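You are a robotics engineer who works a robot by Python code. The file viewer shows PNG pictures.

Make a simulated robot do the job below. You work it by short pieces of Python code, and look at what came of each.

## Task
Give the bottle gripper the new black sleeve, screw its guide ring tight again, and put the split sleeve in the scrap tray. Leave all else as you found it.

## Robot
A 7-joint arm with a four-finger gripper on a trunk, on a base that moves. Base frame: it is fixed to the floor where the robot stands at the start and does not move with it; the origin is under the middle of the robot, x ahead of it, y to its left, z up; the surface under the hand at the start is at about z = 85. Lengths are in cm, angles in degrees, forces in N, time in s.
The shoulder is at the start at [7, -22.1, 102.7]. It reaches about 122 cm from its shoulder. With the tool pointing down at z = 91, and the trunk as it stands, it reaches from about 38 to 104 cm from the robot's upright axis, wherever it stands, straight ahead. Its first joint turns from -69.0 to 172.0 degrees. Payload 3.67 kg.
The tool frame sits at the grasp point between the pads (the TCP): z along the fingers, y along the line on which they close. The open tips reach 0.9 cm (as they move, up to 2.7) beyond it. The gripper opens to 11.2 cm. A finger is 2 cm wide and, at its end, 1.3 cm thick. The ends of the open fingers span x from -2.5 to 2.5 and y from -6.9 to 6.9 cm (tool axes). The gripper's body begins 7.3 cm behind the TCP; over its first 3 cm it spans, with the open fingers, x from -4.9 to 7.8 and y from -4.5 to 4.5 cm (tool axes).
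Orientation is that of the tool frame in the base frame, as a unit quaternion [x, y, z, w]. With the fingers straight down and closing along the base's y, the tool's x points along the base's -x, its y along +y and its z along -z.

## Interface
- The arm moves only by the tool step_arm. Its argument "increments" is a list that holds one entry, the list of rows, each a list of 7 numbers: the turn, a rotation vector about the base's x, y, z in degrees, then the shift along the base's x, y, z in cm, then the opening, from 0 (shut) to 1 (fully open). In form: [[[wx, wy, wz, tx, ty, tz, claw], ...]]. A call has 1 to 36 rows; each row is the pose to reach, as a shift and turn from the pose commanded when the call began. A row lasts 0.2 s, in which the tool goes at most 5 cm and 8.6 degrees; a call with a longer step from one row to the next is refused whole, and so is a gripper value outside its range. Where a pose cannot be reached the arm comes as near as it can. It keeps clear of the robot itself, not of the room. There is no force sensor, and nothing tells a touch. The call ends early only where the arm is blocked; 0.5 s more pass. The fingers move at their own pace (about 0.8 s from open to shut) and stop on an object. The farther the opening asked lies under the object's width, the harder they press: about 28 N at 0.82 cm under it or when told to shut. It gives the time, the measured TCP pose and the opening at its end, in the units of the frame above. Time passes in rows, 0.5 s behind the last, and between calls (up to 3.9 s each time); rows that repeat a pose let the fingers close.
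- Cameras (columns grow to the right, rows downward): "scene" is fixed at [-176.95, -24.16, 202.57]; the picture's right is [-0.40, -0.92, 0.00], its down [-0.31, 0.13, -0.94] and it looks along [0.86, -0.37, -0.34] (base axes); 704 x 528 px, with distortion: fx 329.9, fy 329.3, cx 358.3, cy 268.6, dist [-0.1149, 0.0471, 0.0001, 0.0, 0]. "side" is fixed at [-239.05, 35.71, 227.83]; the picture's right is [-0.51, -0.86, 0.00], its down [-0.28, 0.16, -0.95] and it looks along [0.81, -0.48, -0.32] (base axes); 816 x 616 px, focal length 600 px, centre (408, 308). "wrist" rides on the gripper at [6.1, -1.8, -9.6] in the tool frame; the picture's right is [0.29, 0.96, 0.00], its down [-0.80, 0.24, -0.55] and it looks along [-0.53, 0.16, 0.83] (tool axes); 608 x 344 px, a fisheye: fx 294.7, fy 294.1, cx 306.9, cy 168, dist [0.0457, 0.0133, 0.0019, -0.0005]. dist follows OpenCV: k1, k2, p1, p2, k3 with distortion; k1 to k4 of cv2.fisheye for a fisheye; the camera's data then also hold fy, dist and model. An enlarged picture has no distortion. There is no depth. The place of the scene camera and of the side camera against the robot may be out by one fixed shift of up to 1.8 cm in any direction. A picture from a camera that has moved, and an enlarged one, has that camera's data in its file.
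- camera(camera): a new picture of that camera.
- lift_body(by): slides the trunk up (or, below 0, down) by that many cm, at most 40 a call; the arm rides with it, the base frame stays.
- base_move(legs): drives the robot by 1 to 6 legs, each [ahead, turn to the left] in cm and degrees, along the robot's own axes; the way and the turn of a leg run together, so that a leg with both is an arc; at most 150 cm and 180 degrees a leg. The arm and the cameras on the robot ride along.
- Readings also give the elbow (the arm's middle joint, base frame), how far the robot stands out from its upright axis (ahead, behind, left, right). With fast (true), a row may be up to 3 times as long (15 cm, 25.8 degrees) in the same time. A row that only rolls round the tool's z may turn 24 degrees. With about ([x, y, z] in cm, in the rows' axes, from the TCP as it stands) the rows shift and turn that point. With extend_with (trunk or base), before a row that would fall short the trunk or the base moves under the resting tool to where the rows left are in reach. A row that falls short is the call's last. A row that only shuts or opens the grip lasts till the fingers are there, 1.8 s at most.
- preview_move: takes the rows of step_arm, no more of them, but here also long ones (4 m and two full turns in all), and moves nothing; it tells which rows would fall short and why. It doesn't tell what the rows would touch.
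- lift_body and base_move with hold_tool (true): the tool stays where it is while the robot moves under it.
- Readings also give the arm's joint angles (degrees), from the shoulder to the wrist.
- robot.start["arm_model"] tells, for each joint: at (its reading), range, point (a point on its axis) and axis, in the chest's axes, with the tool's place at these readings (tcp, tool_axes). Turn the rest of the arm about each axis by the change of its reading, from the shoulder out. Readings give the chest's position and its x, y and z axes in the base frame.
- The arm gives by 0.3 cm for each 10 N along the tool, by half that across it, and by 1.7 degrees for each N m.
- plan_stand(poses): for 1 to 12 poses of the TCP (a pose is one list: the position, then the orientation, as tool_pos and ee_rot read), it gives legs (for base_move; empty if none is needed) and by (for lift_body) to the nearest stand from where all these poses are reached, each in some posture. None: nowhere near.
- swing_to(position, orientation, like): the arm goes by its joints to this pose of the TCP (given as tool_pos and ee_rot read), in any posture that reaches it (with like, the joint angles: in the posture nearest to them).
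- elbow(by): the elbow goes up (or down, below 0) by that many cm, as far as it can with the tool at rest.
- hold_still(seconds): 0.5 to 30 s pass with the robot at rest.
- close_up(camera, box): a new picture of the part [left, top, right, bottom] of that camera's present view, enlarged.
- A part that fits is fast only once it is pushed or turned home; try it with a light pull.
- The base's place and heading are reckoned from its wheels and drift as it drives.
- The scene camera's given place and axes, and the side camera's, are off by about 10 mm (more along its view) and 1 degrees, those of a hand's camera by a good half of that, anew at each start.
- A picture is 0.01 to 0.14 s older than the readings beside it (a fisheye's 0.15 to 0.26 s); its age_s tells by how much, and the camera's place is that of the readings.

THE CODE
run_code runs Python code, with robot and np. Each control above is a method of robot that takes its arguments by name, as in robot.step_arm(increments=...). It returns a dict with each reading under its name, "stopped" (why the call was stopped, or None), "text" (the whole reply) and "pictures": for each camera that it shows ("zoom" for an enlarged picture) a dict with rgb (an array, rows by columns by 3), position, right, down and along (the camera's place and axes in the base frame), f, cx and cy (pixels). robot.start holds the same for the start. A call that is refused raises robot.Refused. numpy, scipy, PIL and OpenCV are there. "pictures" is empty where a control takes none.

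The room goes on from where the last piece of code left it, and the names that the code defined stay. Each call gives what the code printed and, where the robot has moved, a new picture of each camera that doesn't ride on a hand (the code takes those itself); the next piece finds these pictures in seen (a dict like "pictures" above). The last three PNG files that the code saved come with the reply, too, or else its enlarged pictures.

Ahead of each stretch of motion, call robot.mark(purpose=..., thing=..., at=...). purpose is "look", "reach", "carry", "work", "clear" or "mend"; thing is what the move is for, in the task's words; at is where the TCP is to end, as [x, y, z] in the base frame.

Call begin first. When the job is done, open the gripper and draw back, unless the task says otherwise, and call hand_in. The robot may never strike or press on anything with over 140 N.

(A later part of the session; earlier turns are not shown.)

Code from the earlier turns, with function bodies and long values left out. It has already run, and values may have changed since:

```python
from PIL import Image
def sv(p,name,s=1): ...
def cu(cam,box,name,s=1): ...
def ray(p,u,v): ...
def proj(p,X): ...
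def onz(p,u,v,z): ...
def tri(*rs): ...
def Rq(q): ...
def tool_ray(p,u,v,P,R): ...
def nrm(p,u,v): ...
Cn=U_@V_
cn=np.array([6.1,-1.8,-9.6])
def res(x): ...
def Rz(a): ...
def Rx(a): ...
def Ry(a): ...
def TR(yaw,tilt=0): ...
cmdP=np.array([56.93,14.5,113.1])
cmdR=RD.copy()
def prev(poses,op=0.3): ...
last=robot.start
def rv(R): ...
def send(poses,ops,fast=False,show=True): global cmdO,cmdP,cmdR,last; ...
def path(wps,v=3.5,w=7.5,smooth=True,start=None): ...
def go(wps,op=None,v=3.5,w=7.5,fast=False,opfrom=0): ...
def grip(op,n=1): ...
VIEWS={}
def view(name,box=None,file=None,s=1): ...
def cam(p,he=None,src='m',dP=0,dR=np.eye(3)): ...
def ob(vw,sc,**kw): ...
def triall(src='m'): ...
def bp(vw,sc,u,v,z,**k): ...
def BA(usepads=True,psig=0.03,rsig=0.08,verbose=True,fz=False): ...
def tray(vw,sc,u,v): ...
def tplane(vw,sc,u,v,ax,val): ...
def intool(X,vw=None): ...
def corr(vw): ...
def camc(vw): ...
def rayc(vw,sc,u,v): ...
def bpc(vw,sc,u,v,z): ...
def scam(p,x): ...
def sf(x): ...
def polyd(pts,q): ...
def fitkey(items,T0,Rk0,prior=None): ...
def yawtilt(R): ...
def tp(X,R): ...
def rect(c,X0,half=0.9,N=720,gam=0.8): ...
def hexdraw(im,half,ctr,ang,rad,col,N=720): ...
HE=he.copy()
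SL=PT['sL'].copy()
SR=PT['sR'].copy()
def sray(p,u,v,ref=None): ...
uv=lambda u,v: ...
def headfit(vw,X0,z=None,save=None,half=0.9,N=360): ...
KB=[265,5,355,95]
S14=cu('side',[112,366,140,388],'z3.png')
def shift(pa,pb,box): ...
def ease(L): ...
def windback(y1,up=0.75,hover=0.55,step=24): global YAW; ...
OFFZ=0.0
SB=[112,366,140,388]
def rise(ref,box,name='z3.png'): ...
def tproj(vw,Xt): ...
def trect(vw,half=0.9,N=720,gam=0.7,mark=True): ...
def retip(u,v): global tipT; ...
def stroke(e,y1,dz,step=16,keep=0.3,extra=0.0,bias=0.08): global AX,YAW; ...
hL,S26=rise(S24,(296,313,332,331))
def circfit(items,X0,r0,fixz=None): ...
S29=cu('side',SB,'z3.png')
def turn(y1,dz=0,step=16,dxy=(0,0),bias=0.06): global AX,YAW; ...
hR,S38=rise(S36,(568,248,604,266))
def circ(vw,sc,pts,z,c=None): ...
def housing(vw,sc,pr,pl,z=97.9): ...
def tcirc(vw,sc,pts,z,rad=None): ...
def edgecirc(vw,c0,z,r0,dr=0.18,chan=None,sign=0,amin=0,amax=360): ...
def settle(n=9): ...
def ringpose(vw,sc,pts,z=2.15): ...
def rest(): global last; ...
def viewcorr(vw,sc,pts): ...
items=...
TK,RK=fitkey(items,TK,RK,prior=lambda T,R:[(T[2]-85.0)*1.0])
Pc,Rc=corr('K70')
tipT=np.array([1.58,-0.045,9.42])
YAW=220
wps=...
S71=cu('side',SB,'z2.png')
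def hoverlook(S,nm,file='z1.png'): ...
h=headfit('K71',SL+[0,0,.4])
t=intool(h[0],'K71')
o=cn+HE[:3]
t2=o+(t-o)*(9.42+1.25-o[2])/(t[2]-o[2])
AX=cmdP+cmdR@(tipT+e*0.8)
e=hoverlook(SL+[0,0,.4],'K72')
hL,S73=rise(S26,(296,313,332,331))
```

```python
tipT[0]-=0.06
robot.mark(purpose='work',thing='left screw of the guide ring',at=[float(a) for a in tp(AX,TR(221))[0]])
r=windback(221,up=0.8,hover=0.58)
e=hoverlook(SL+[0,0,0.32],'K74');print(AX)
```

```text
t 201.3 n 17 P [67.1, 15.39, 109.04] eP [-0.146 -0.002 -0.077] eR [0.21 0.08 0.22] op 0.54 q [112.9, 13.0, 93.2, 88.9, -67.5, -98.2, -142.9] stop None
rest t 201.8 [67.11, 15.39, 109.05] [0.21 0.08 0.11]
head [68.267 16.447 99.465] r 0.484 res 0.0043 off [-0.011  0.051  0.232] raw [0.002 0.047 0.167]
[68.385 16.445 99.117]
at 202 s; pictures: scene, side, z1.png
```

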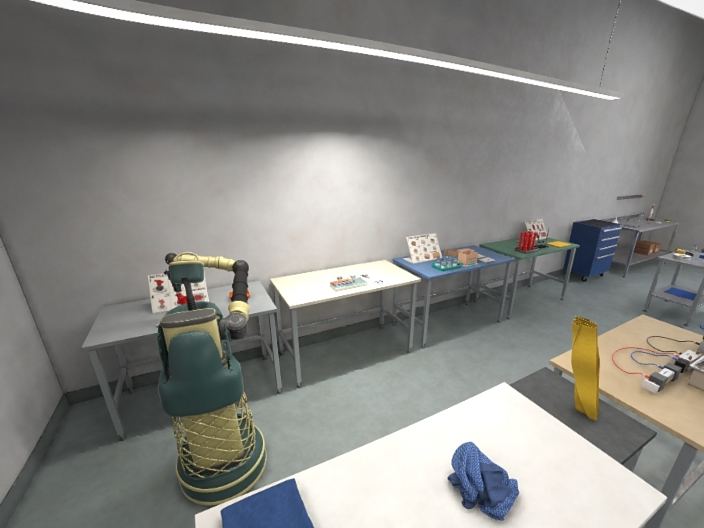

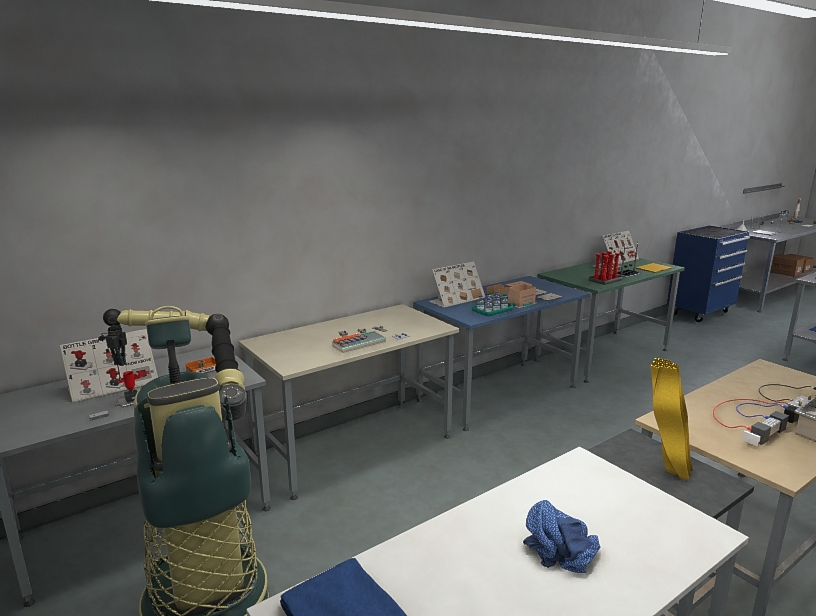

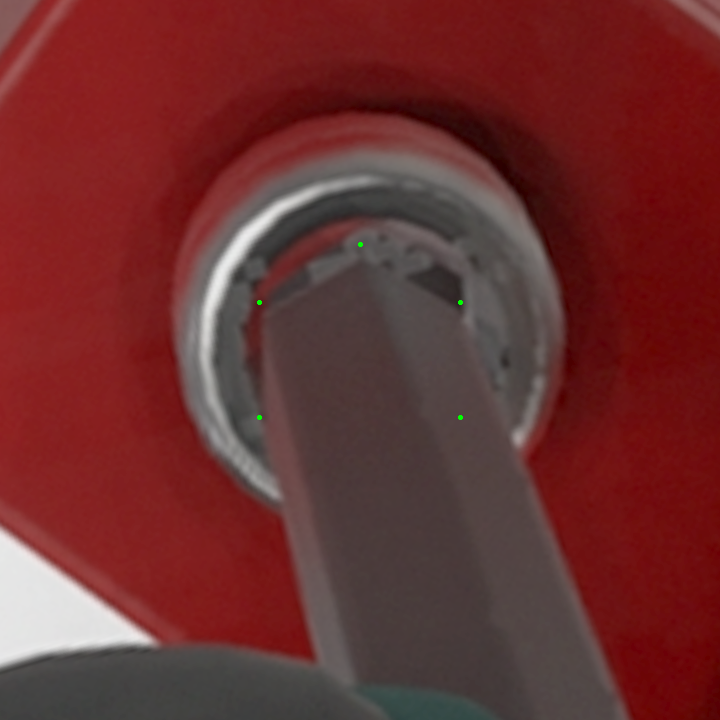

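```python
e=e-retip(362,259);print(e,tipT)
AX[:2]=[68.40,16.41]
robot.mark(purpose='work',thing='left screw of the guide ring',at=[float(a) for a in tp(AX,TR(-80))[0]])
r=stroke(e*0.8,-80,-0.083,keep=0.1,bias=0.07)
hL,S75=rise(S73,(296,315,332,333),None)
r=windback(221,up=0.8,hover=0.58)
e=hoverlook(SL+[0,0,0.235],'K76');print(AX)
```

```text
[0.025 0.046 0.   ] [ 1.514 -0.043  9.42 ]
t 206.9 n 23 P [68.69, 14.99, 108.41] eP [-0.015  0.065 -0.044] eR [-0.24 -0.1   0.14] op 0.54 q [148.4, -2.3, 42.7, 87.6, -21.1, -68.2, 127.1] stop None
head rise cm -0.078 dx 0.64 q 0.92
t 210.7 n 17 P [67.27, 15.5, 109.03] eP [-0.015  0.116 -0.004] eR [-0.04  0.11  0.11] op 0.54 q [112.1, 12.8, 94.1, 89.0, -68.4, -99.1, -142.5] stop None
rest t 211.2 [67.28, 15.5, 109.02] [0.03 0.25 0.11]
head [68.389 16.518 99.38 ] r 0.487 res 0.0031 off [0.016 0.037 0.234] raw [0.02  0.036 0.215]
[68.4   16.409 99.034]
at 211 s; pictures: scene, side, z1.png
```

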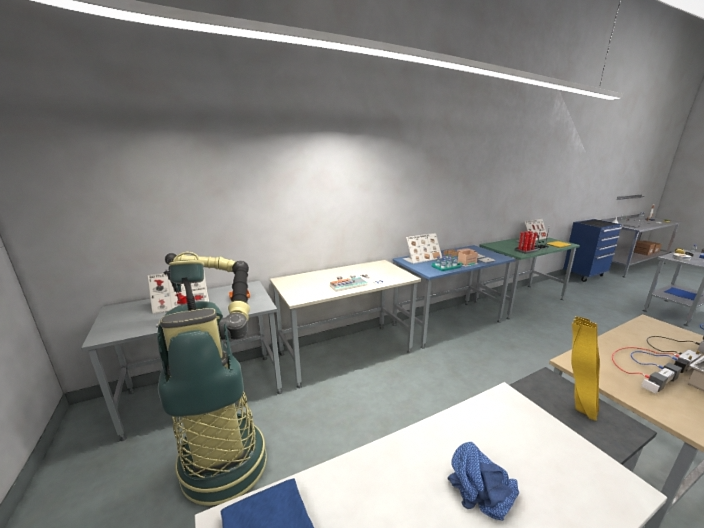

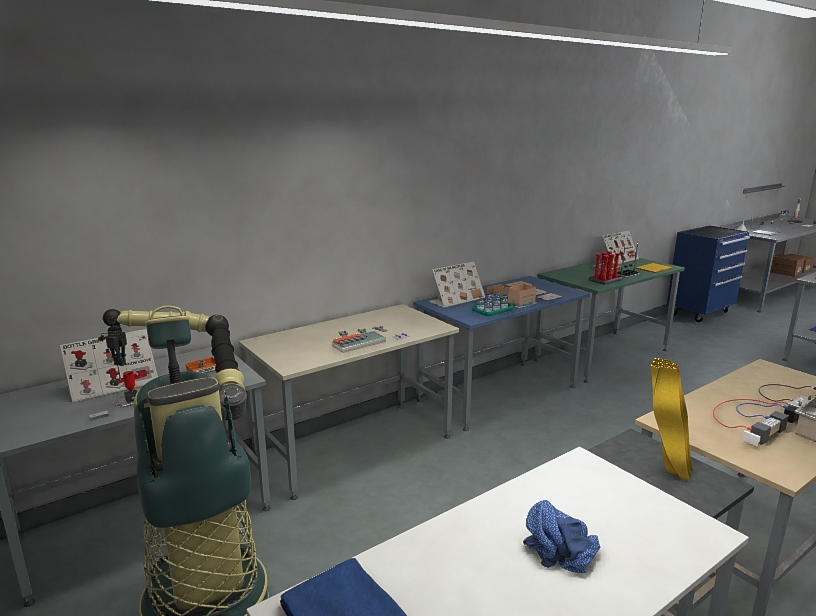

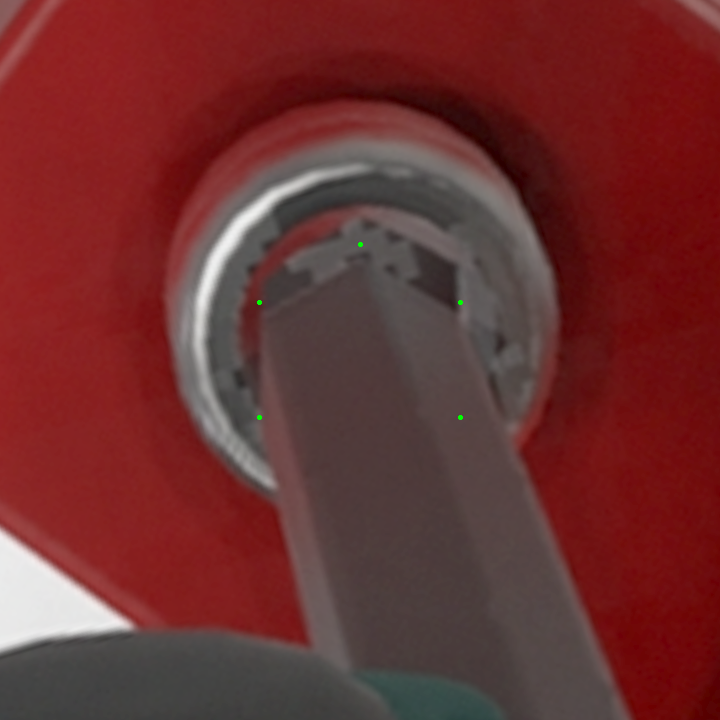

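```python
e=e-retip(361,260);print(e,tipT)
AX[:2]=[68.41,16.38];AX[2]+=0.02
robot.mark(purpose='work',thing='left screw of the guide ring',at=[float(a) for a in tp(AX,TR(-80))[0]])
r=stroke(e*0.8,-80,-0.083,keep=0.1,bias=0.1)
hL,S77=rise(S75,(296,318,332,335),None)
r=windback(221,up=0.8,hover=0.56)
e=hoverlook(SL+[0,0,0.15],'K78');print(AX)
```

```text
[0.055 0.035 0.   ] [ 1.476 -0.04   9.42 ]
t 216.2 n 23 P [68.57, 15.06, 108.44] eP [-0.137  0.125  0.049] eR [-0.31 -0.19  0.14] op 0.54 q [147.5, -1.4, 44.0, 87.8, -23.0, -68.5, 128.4] stop None
head rise cm -0.074 dx 0.44 q 0.92
t 220.0 n 17 P [67.35, 15.2, 108.89] eP [ 0.026 -0.183 -0.061] eR [ 0.11  0.04 -0.04] op 0.54 q [111.6, 12.9, 94.6, 89.1, -68.8, -99.3, -142.4] stop None
rest t 220.5 [67.34, 15.22, 108.9] [ 0.11  0.04 -0.14]
head [68.401 16.29  99.295] r 0.489 res 0.0025 off [ 0.01  -0.055  0.236] raw [ 0.02  -0.058  0.186]
[68.411 16.381 98.971]
at 221 s; pictures: scene, side, z1.png
```

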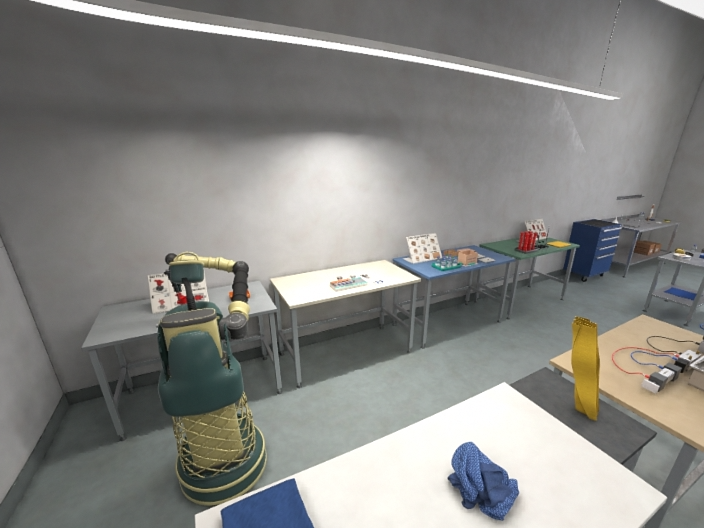

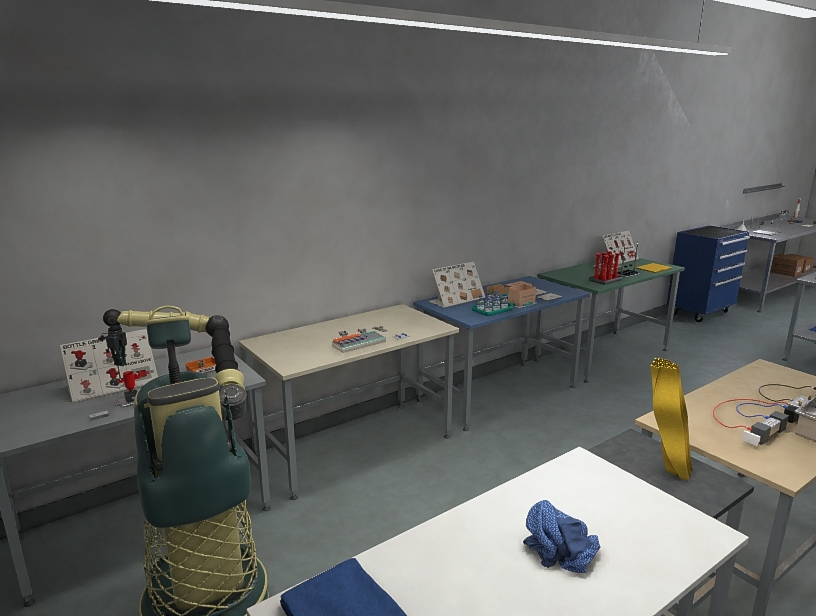

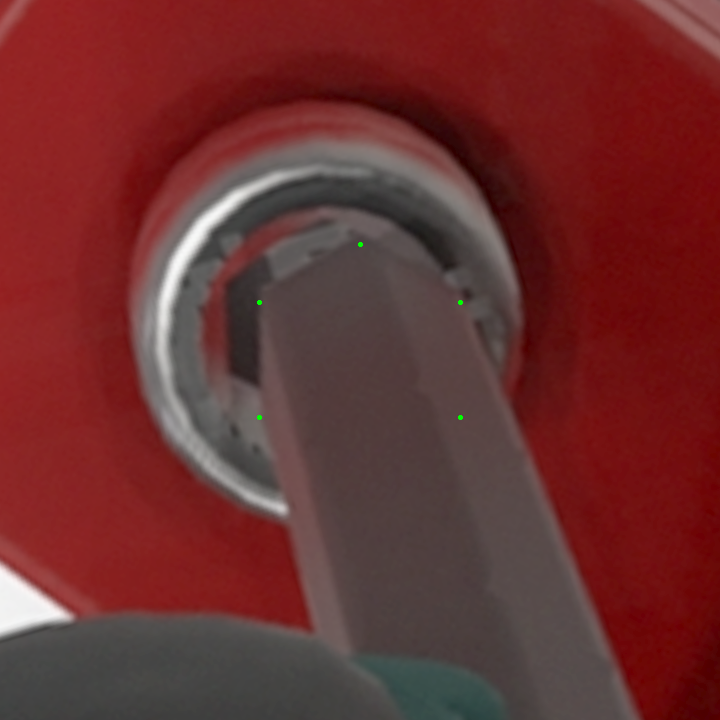

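```python
e=e-retip(361,233);print(e,tipT)
robot.mark(purpose='work',thing='left screw of the guide ring',at=[float(a) for a in tp(AX,TR(-80))[0]])
r=stroke(e*0.8,-80,-0.083,keep=0.1,bias=0.1)
hL,S79=rise(S77,(296,320,332,338),None);print('vs tight',shift(S14,S79,(296,325,332,341)))
AXL=AX.copy()
def cross(A1,y1,hover=0.58,ztr=102.3):
    global AX,YAW
    ps=[tp(AX+[0,0,.45],TR(YAW)),tp(AX+[0,0,1.3],TR(YAW))]
    for f in ease(abs(y1-YAW)/22):
        g=np.clip((f-0.15)/0.65,0,1);g=g*g*(3-2*g)
        z=np.interp(f,[0,.15,.8,1],[AX[2]+1.3,ztr,ztr,A1[2]+1.3])
        ps.append(tp([AX[0]+(A1[0]-AX[0])*g,AX[1]+(A1[1]-AX[1])*g,z],TR(YAW+(y1-YAW)*f)))
    ps+=[tp(A1+[0,0,hover+.25],TR(y1)),tp(A1+[0,0,hover],TR(y1))]
    r=send(ps,[0]*len(ps),True);YAW=y1;AX=A1.copy();return r
A1=np.array([69.10,8.45,99.22])
robot.mark(purpose='reach',thing='right screw of the guide ring',at=[float(a) for a in tp(A1,TR(235.6))[0]])
r=cross(A1,235.6,hover=0.62)
e=hoverlook(SR+[0,0,0.4],'K80');S80=cu('side',SB,'z2.png')
```

```text
[-0.019 -0.057  0.   ] [ 1.504 -0.037  9.42 ]
t 225.6 n 23 P [68.72, 14.93, 108.14] eP [ 0.012  0.019 -0.168] eR [-0.09  0.07 -0.18] op 0.54 q [146.3, -0.2, 45.7, 87.8, -25.0, -69.1, 130.1] stop None
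head rise cm -0.073 dx 0.92 q 0.91
vs tight (np.float32(0.26019287), np.float32(-2.0061646), 0.9374650120735168)
t 230.1 n 20 P [68.21, 7.15, 109.24] eP [-0.071 -0.038 -0.02 ] eR [0.3  0.16 0.19] op 0.54 q [109.7, 21.0, 97.1, 93.7, -70.1, -102.2, -159.6] stop None
rest t 230.6 [68.2, 7.15, 109.24] [ 0.25  0.26 -0.06]
head [68.97   8.508 99.56 ] r 0.480 res 0.0071 off [ 0.037 -0.035  0.28 ] raw [ 0.041 -0.036  0.262]
at 231 s; pictures: scene, side, z1.png, z2.png
```

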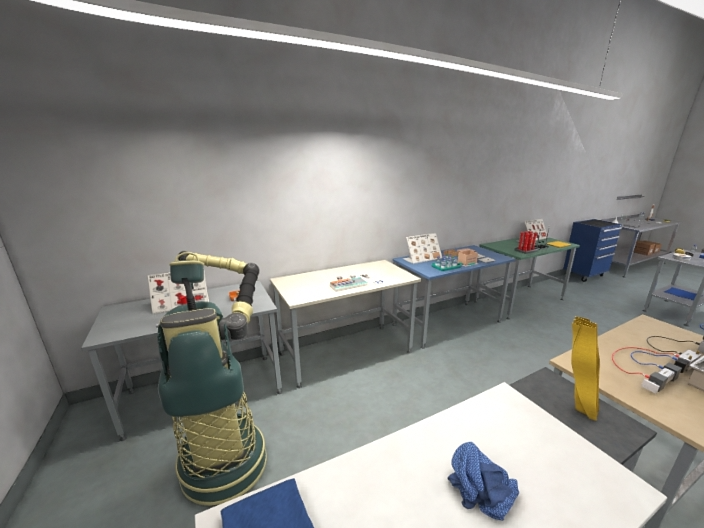

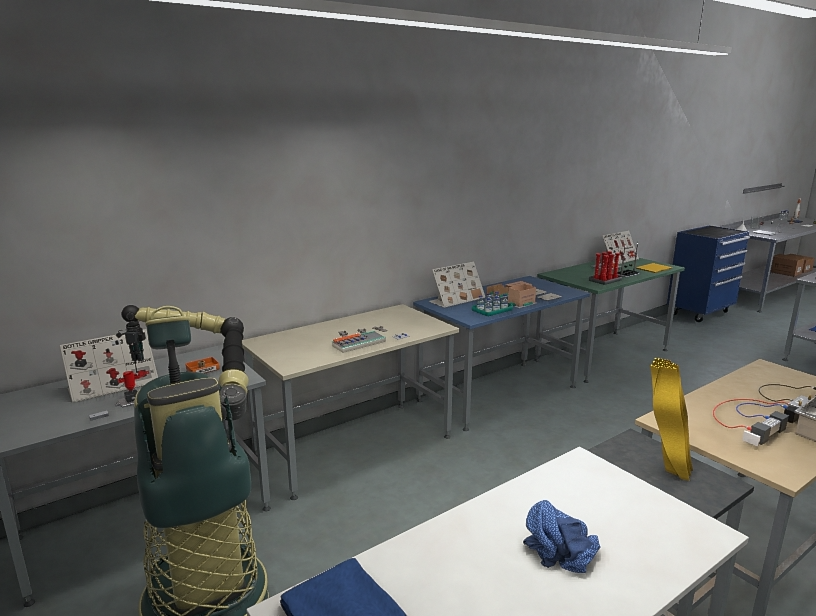

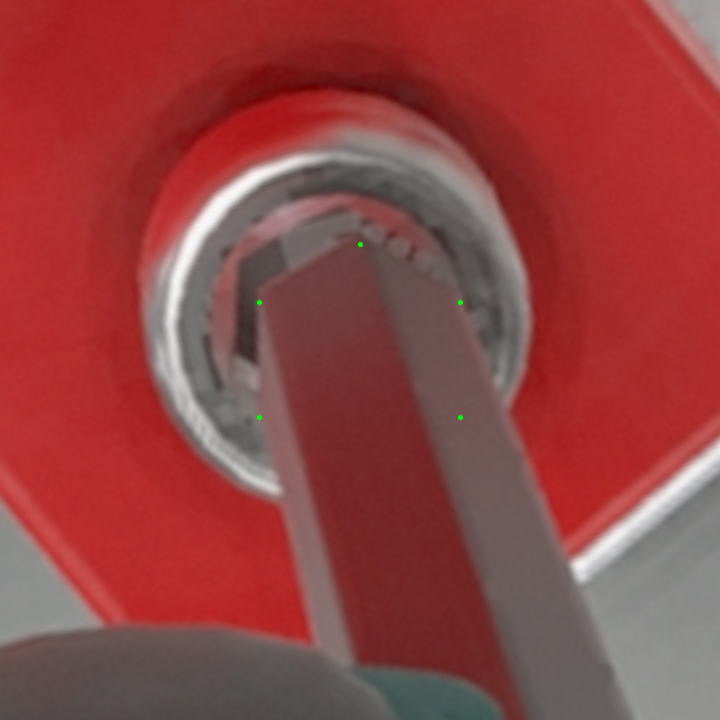

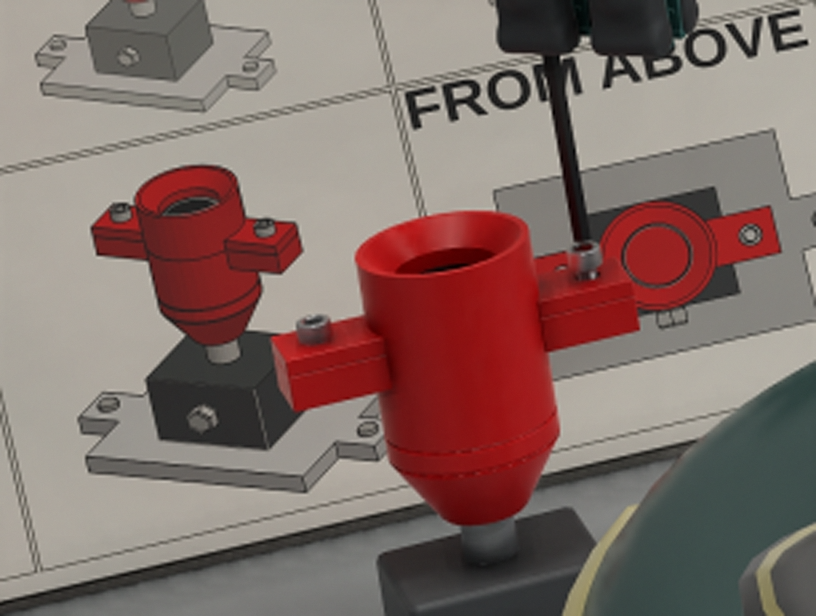

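```python
e=e-retip(359,234);print(e,tipT)
robot.mark(purpose='work',thing='right screw of the guide ring',at=[float(a) for a in tp(AX,TR(-80))[0]])
r=stroke(e*0.8,-80,-0.087,keep=0.1,bias=0.08,step=15)
hR,S81=rise(S38,(568,246,604,264),None)
r=windback(221,up=0.8,hover=0.57)
e=hoverlook(SR+[0,0,0.313],'K82');print(AX)
```

```text
[ 0.011 -0.032  0.   ] [ 1.53 -0.04  9.42]
t 236.1 n 26 P [69.4, 6.86, 108.49] eP [-0.005 -0.095 -0.063] eR [-0.22 -0.26 -0.02] op 0.54 q [148.9, 5.2, 41.3, 92.9, -25.9, -67.7, 125.8] stop None
head rise cm -0.095 dx -1.01 q 0.96
t 239.8 n 17 P [67.93, 7.33, 109.07] eP [-0.041 -0.091 -0.053] eR [0.07 0.15 0.11] op 0.54 q [112.6, 21.0, 93.1, 94.2, -67.8, -99.2, -145.6] stop None
rest t 240.3 [67.92, 7.34, 109.09] [ 0.07  0.15 -0.04]
head [69.039  8.304 99.473] r 0.498 res 0.0136 off [-0.049  0.072  0.23 ] raw [-0.042  0.07   0.195]
[69.1    8.454 99.133]
at 240 s; pictures: scene, side, z1.png
```

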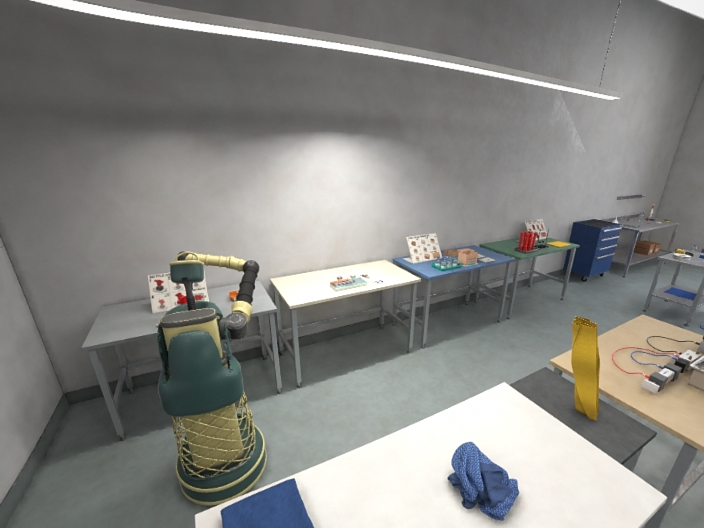

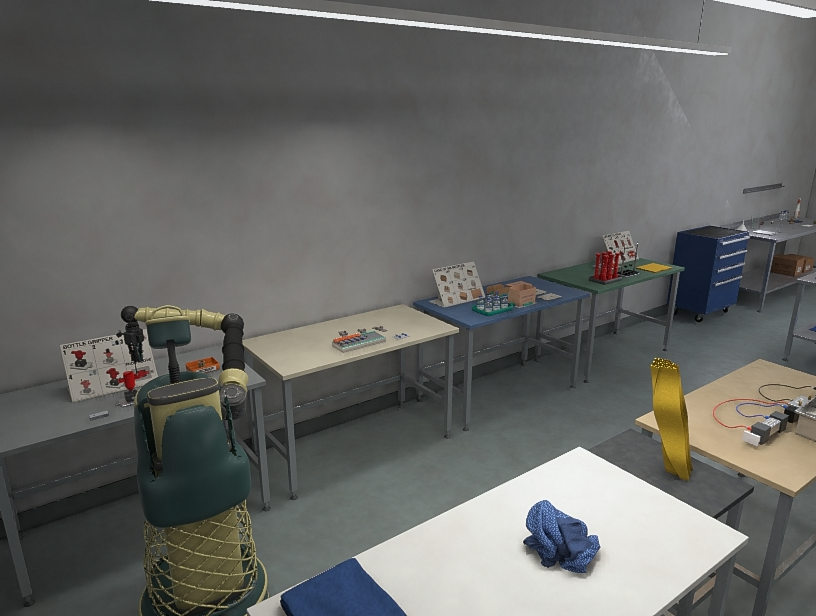

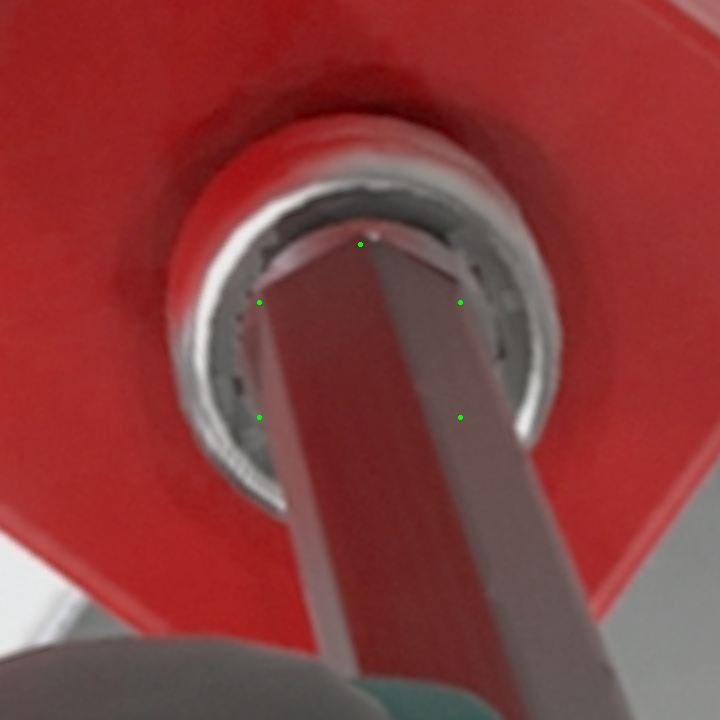

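```python
e=np.array([-0.024,0.035,0])-retip(362,238);print(e,tipT)
robot.mark(purpose='work',thing='right screw of the guide ring',at=[float(a) for a in tp(AX,TR(-80))[0]])
r=stroke(e*0.9,-80,-0.083,keep=0.1,bias=0.08)
hR,S83=rise(S81,(568,249,604,267),None)
r=windback(221,up=0.8,hover=0.57)
e=hoverlook(SR+[0,0,0.23],'K84');print(AX)
```

```text
[-0.04  0.03  0.  ] [ 1.546 -0.035  9.42 ]
t 245.2 n 23 P [69.31, 6.85, 108.42] eP [-0.093 -0.084 -0.05 ] eR [0.   0.   0.07] op 0.54 q [148.0, 6.3, 42.7, 92.9, -27.5, -68.3, 126.8] stop None
head rise cm -0.068 dx 0.56 q 0.95
t 249.1 n 17 P [67.89, 7.34, 108.99] eP [-0.066 -0.07  -0.05 ] eR [ 0.15 -0.07 -0.04] op 0.54 q [112.0, 21.0, 94.0, 94.3, -68.4, -99.8, -145.1] stop None
rest t 249.6 [67.92, 7.34, 108.96] [ 0.11  0.04 -0.14]
head [69.04   8.372 99.39 ] r 0.498 res 0.0134 off [-0.047  0.009  0.23 ] raw [-0.031  0.004  0.151]
[69.1    8.451 99.05 ]
at 250 s; pictures: scene, side, z1.png
```

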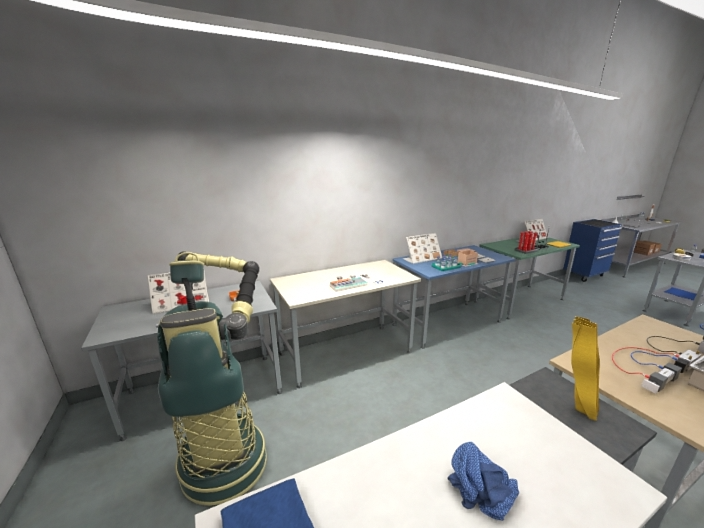

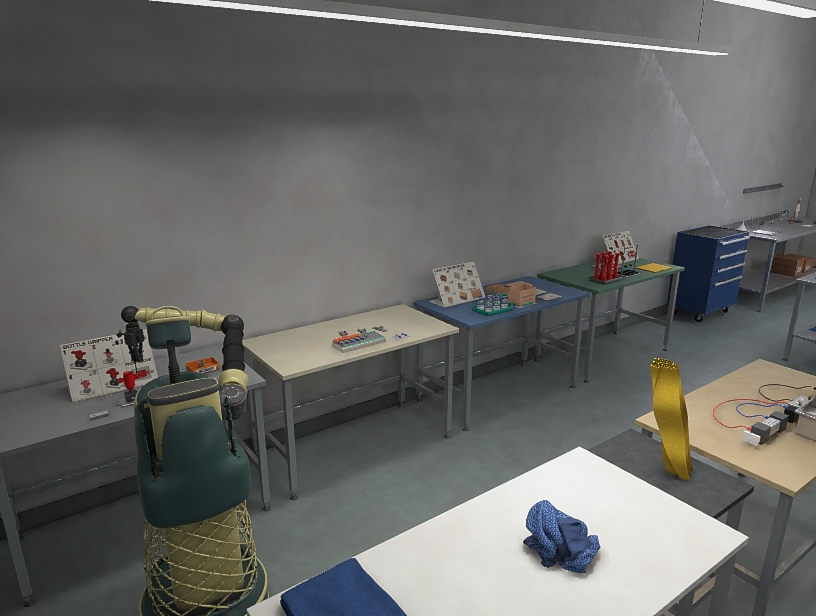

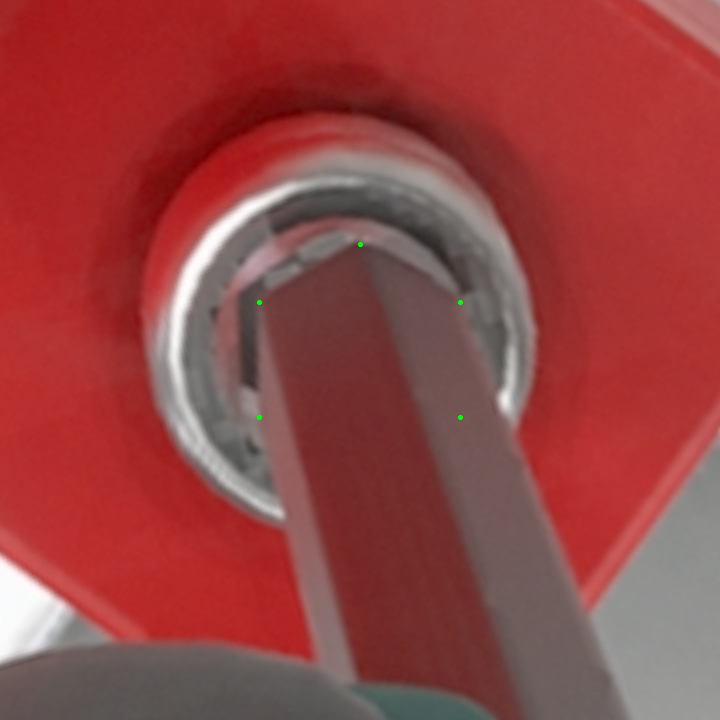

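```python
FIX=np.array([0.025,-0.037,0])
e=e+FIX-retip(360,243);print(e,tipT)
robot.mark(purpose='work',thing='right screw of the guide ring',at=[float(a) for a in tp(AX,TR(-80))[0]])
r=stroke(e*0.9,-80,-0.083,keep=0.1,bias=0.08)
hR,S85=rise(S83,(568,252,604,270),None)
r=windback(221,up=0.8,hover=0.57)
e=hoverlook(SR+[0,0,0.146],'K86');print(AX)
```

```text
[-0.026 -0.028  0.   ] [ 1.55  -0.035  9.42 ]
t 254.6 n 23 P [69.32, 6.87, 108.35] eP [-0.081 -0.061 -0.037] eR [0.16 0.01 0.14] op 0.54 q [147.3, 7.0, 43.8, 93.0, -28.8, -68.7, 127.8] stop None
head rise cm -0.083 dx 0.47 q 0.95
t 258.4 n 17 P [67.92, 7.35, 108.95] eP [-0.031 -0.058 -0.007] eR [ 0.15 -0.07 -0.04] op 0.54 q [111.7, 21.0, 94.4, 94.3, -68.7, -100.1, -145.0] stop None
rest t 258.9 [67.94, 7.33, 108.93] [ 0.15 -0.07 -0.14]
head [69.076  8.348 99.306] r 0.499 res 0.0139 off [-0.054  0.021  0.231] raw [-0.049  0.02   0.208]
[69.097  8.451 98.967]
at 259 s; pictures: scene, side, z1.png
```

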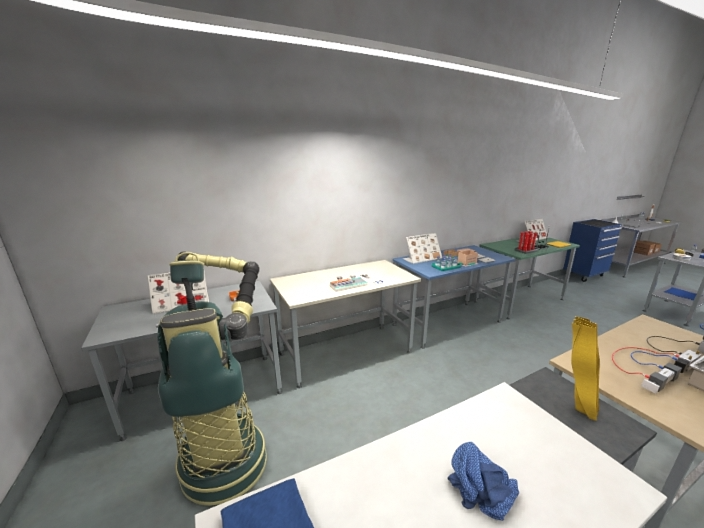

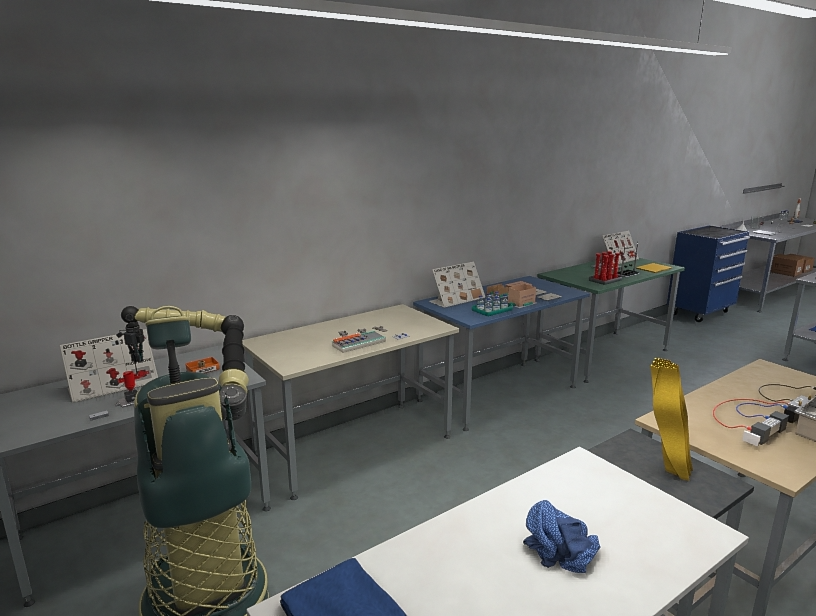

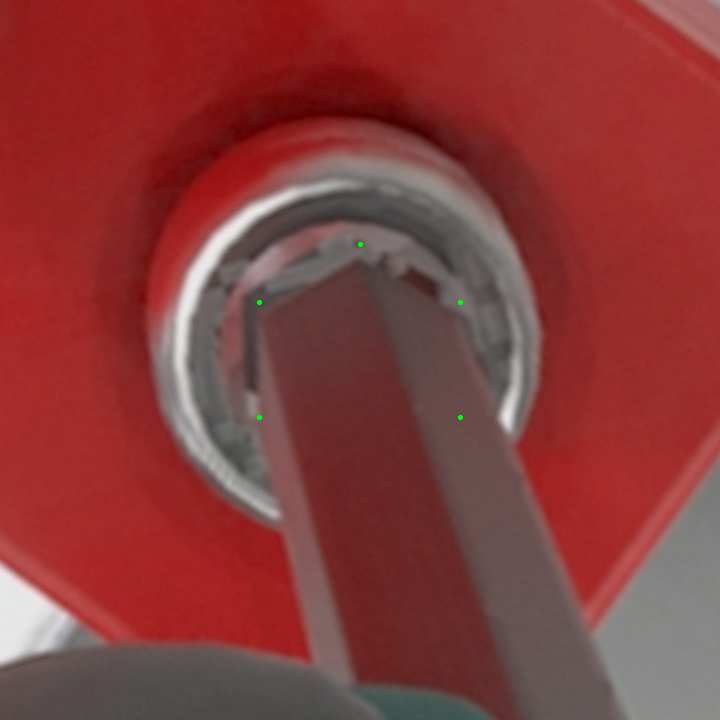

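```python
e=e+FIX-retip(361,259);print(e,tipT)
robot.mark(purpose='work',thing='right screw of the guide ring',at=[float(a) for a in tp(AX,TR(-80))[0]])
r=stroke(e*0.9,-80,-0.083,keep=0.1,bias=0.1)
hR,S87=rise(S85,(568,254,604,272),None);print('vs tight',shift(S29,S87,(568,258,604,276)))
r=windback(221,up=0.8,hover=0.57)
e=hoverlook(SR+[0,0,0.063],'K88');print(AX)
```

```text
[ 0.008 -0.018  0.   ] [ 1.513 -0.033  9.42 ]
t 263.9 n 23 P [69.44, 6.94, 108.27] eP [ 0.051 -0.026 -0.034] eR [-0.32 -0.03 -0.02] op 0.54 q [146.2, 7.8, 45.2, 93.0, -30.6, -69.4, 129.4] stop None
head rise cm -0.078 dx 0.29 q 0.95
vs tight (np.float32(-0.24145508), np.float32(-2.1341248), 0.9546789526939392)
t 267.8 n 17 P [67.88, 7.38, 108.85] eP [-0.093 -0.053 -0.024] eR [-0.11 -0.04  0.11] op 0.54 q [113.4, 21.0, 91.9, 94.3, -67.2, -98.5, -145.8] stop None
rest t 268.3 [67.9, 7.35, 108.82] [-0.11 -0.04 -0.04]
head [69.051  8.376 99.223] r 0.474 res 0.0093 off [ 0.023 -0.003  0.231] raw [ 0.035 -0.006  0.176]
[69.094  8.45  98.884]
at 268 s; pictures: scene, side, z1.png
```

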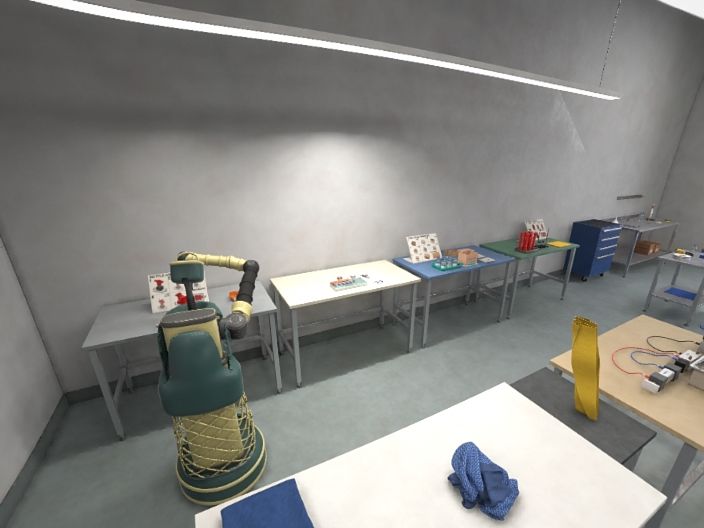

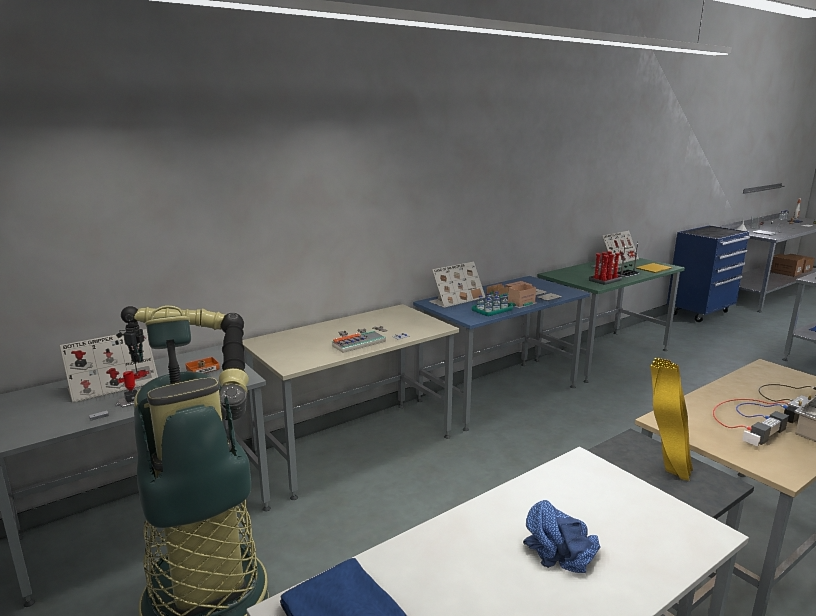

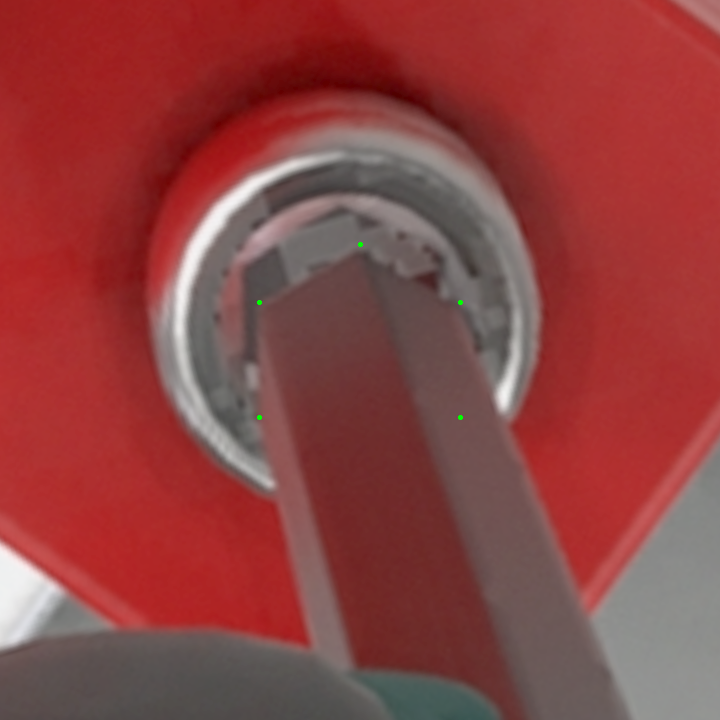

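```python
e=np.array([0.041,-0.017,0])-retip(360,253);print(e,tipT)
robot.mark(purpose='work',thing='right screw of the guide ring',at=[float(a) for a in tp(AX,TR(25))[0]])
r=stroke(e*0.8,25,-0.075,keep=0.1,bias=0.08)
def feel(nm,box=(568,258,604,276),ref=None):
    rest();view(nm,KB);view(nm+'w',[255,60,345,230])
    p=robot.close_up(camera='side',box=SB)['pictures']['zoom']
    Cp=np.array([VIEWS[nm]['right'],VIEWS[nm]['down'],VIEWS[nm]['along']]).T
    print('yaw',YAW,'lag',rv(Rq(last['ee_rot'])@cmdR.T).round(2),rv(Cp@Cn.T@cmdR.T).round(2),'op',last['opening'],'head',np.round(shift(ref,p,box),2))
    a=trect(nm,N=600);b=Image.fromarray((255*(VIEWS[nm+'w']['rgb']/255.)**.55).astype('u1')).resize((600,600))
    im=Image.new('RGB',(1200,600));im.paste(a,(0,0));im.paste(b,(600,0));im.save('z1.png');return p
S89=feel('K89',ref=S29)
```

```text
[ 0.062 -0.017  0.   ] [ 1.492 -0.033  9.42 ]
t 272.0 n 17 P [70.55, 9.04, 108.24] eP [ 0.117 -0.073  0.011] eR [-0.2  -0.16  0.07] op 0.54 q [134.5, 13.3, 61.5, 90.0, -46.2, -78.6, 35.7] stop None
rest t 272.5 [70.52, 9.03, 108.24] [-0.15 -0.39  0.07]
yaw 25 lag [-0.15 -0.39  0.07] [ 0.04 -0.18  0.22] op 0.54 head [-0.02 -0.13  0.98]
at 273 s; pictures: scene, side, z1.png
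```

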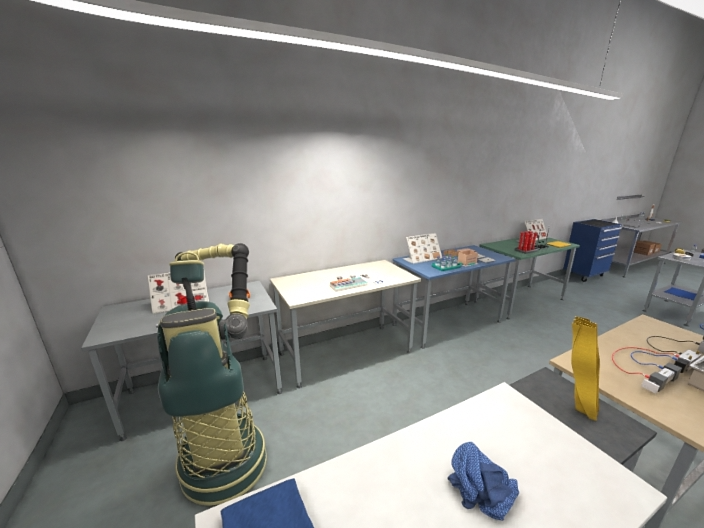

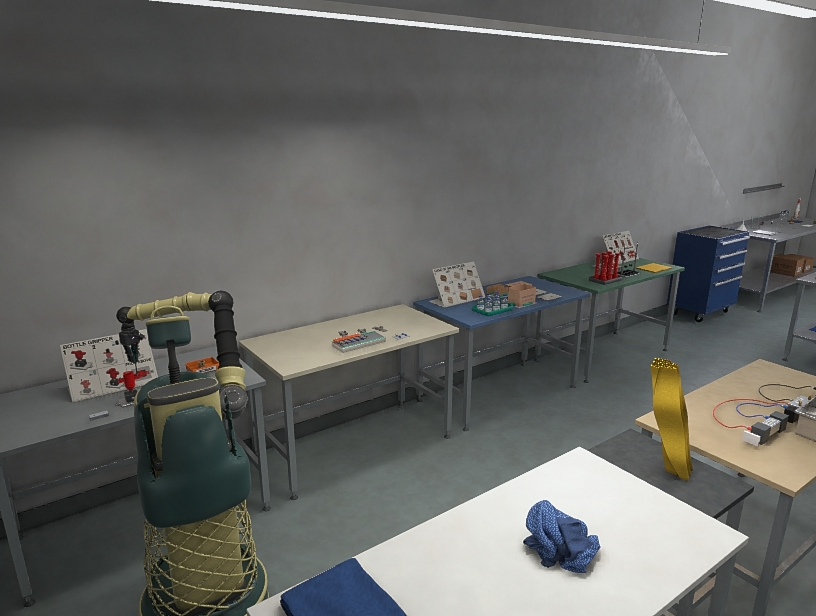

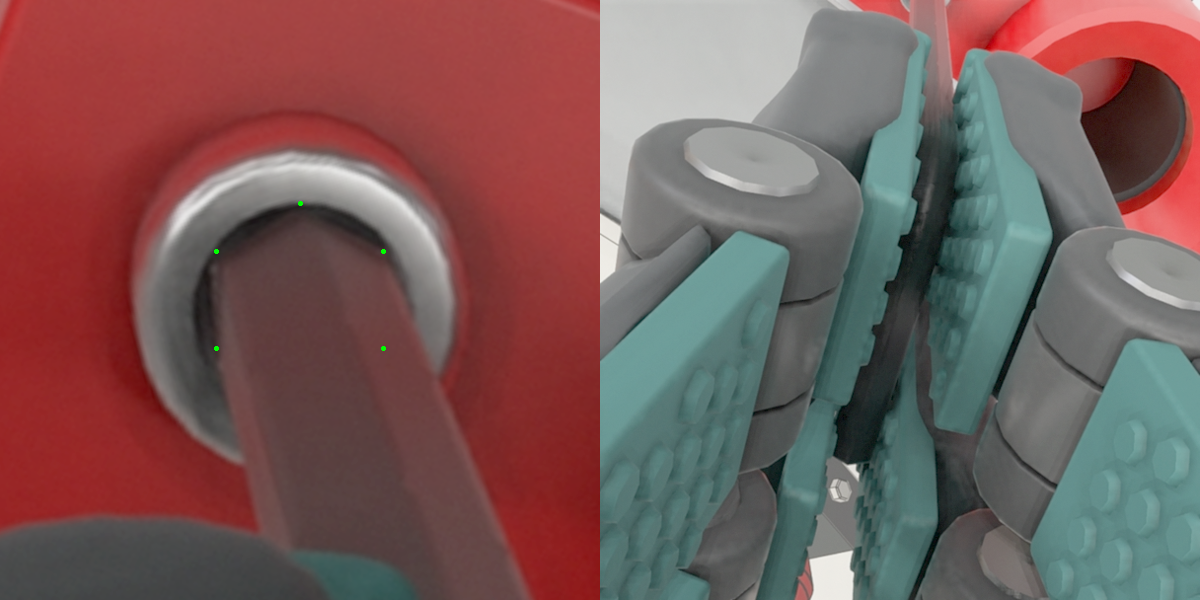

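```python
robot.mark(purpose='work',thing='right screw of the guide ring',at=[float(a) for a in tp(AX,TR(0))[0]])
r=turn(0,dz=-0.01,step=5,bias=0)
S90=feel('K90',ref=S29)
```

```text
t 274.1 n 6 P [70.73, 8.42, 108.15] eP [ 0.143 -0.066 -0.069] eR [-0.11 -0.11  0.11] op 0.54 q [137.6, 12.2, 56.9, 90.3, -42.2, -76.0, 57.6] stop None
rest t 274.6 [70.74, 8.39, 108.15] [ 0.11 -0.11  0.23]
yaw 0 lag [ 0.11 -0.11  0.23] [0.21 0.04 0.14] op 0.54 head [ 0.01 -0.09  0.99]
at 275 s; pictures: scene, side, z1.png
```

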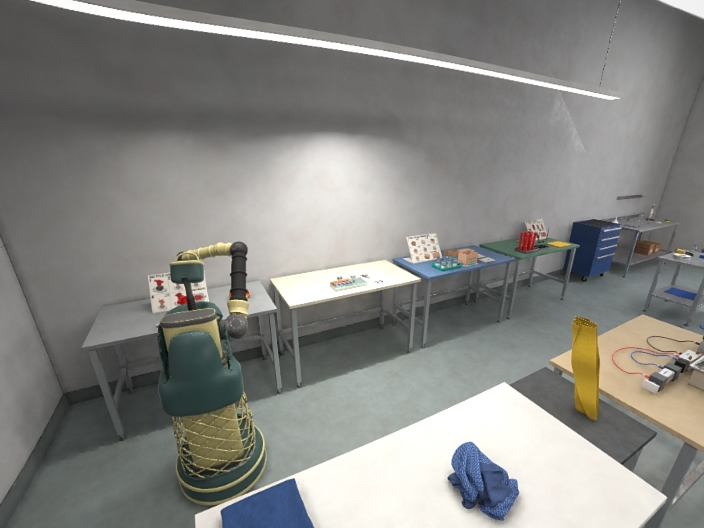

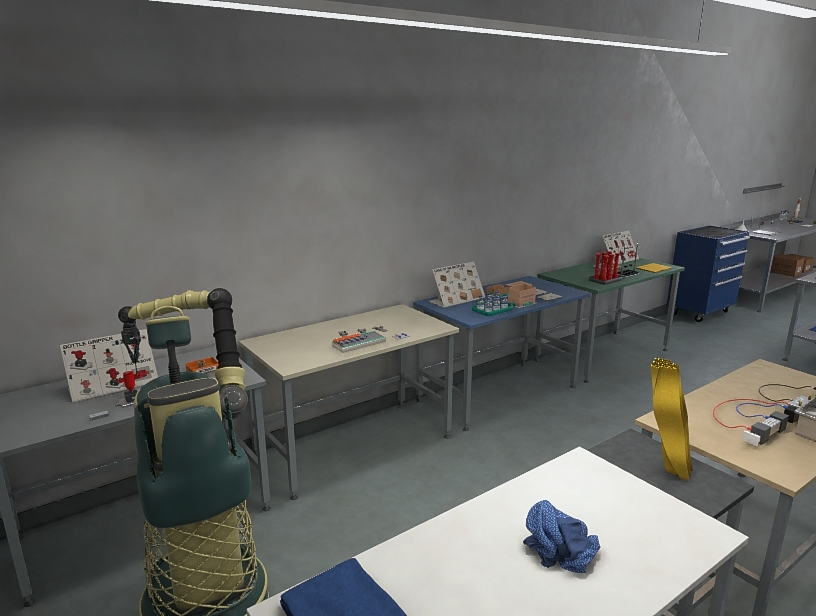

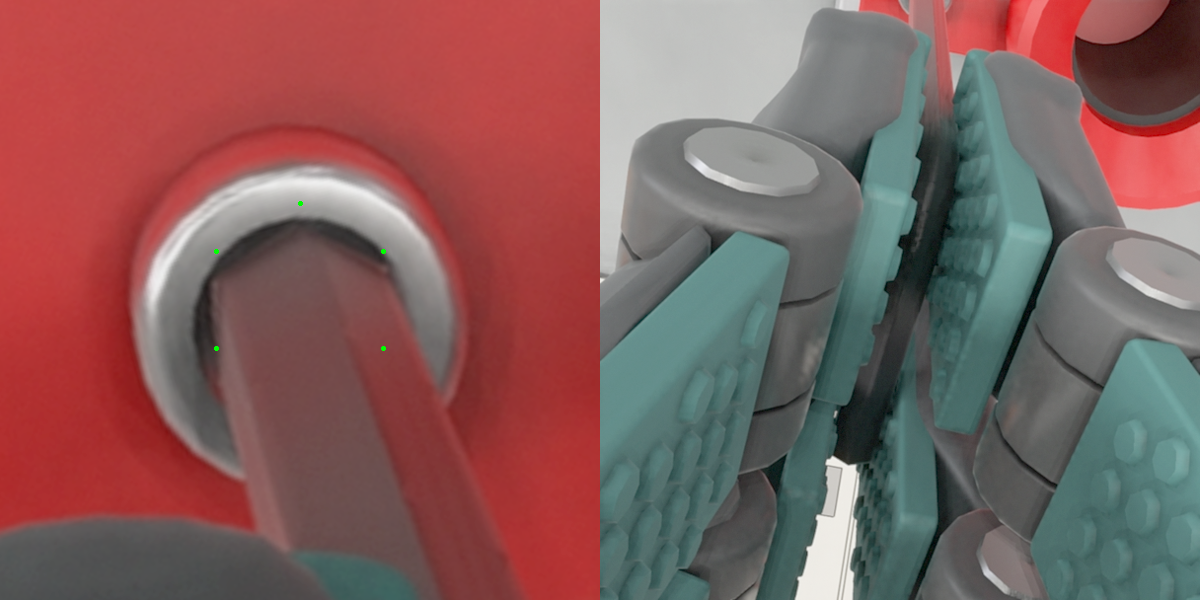

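```python
robot.mark(purpose='work',thing='right screw of the guide ring',at=[float(a) for a in tp(AX,TR(-15))[0]])
r=turn(-15,dz=0,step=4,bias=0)
S91=feel('K91',ref=S29)
```

```text
t 276.1 n 5 P [70.5, 8.07, 108.21] eP [-0.044 -0.029 -0.009] eR [-0.01 -0.11  0.18] op 0.54 q [140.2, 10.9, 53.2, 90.6, -38.7, -73.9, 70.0] stop None
rest t 276.6 [70.5, 8.06, 108.21] [ 0.1  -0.13  0.18]
yaw -15 lag [ 0.1  -0.13  0.18] [ 0.23 -0.08  0.09] op 0.54 head [ 0.03 -0.06  0.99]
at 277 s; pictures: scene, side, z1.png
```

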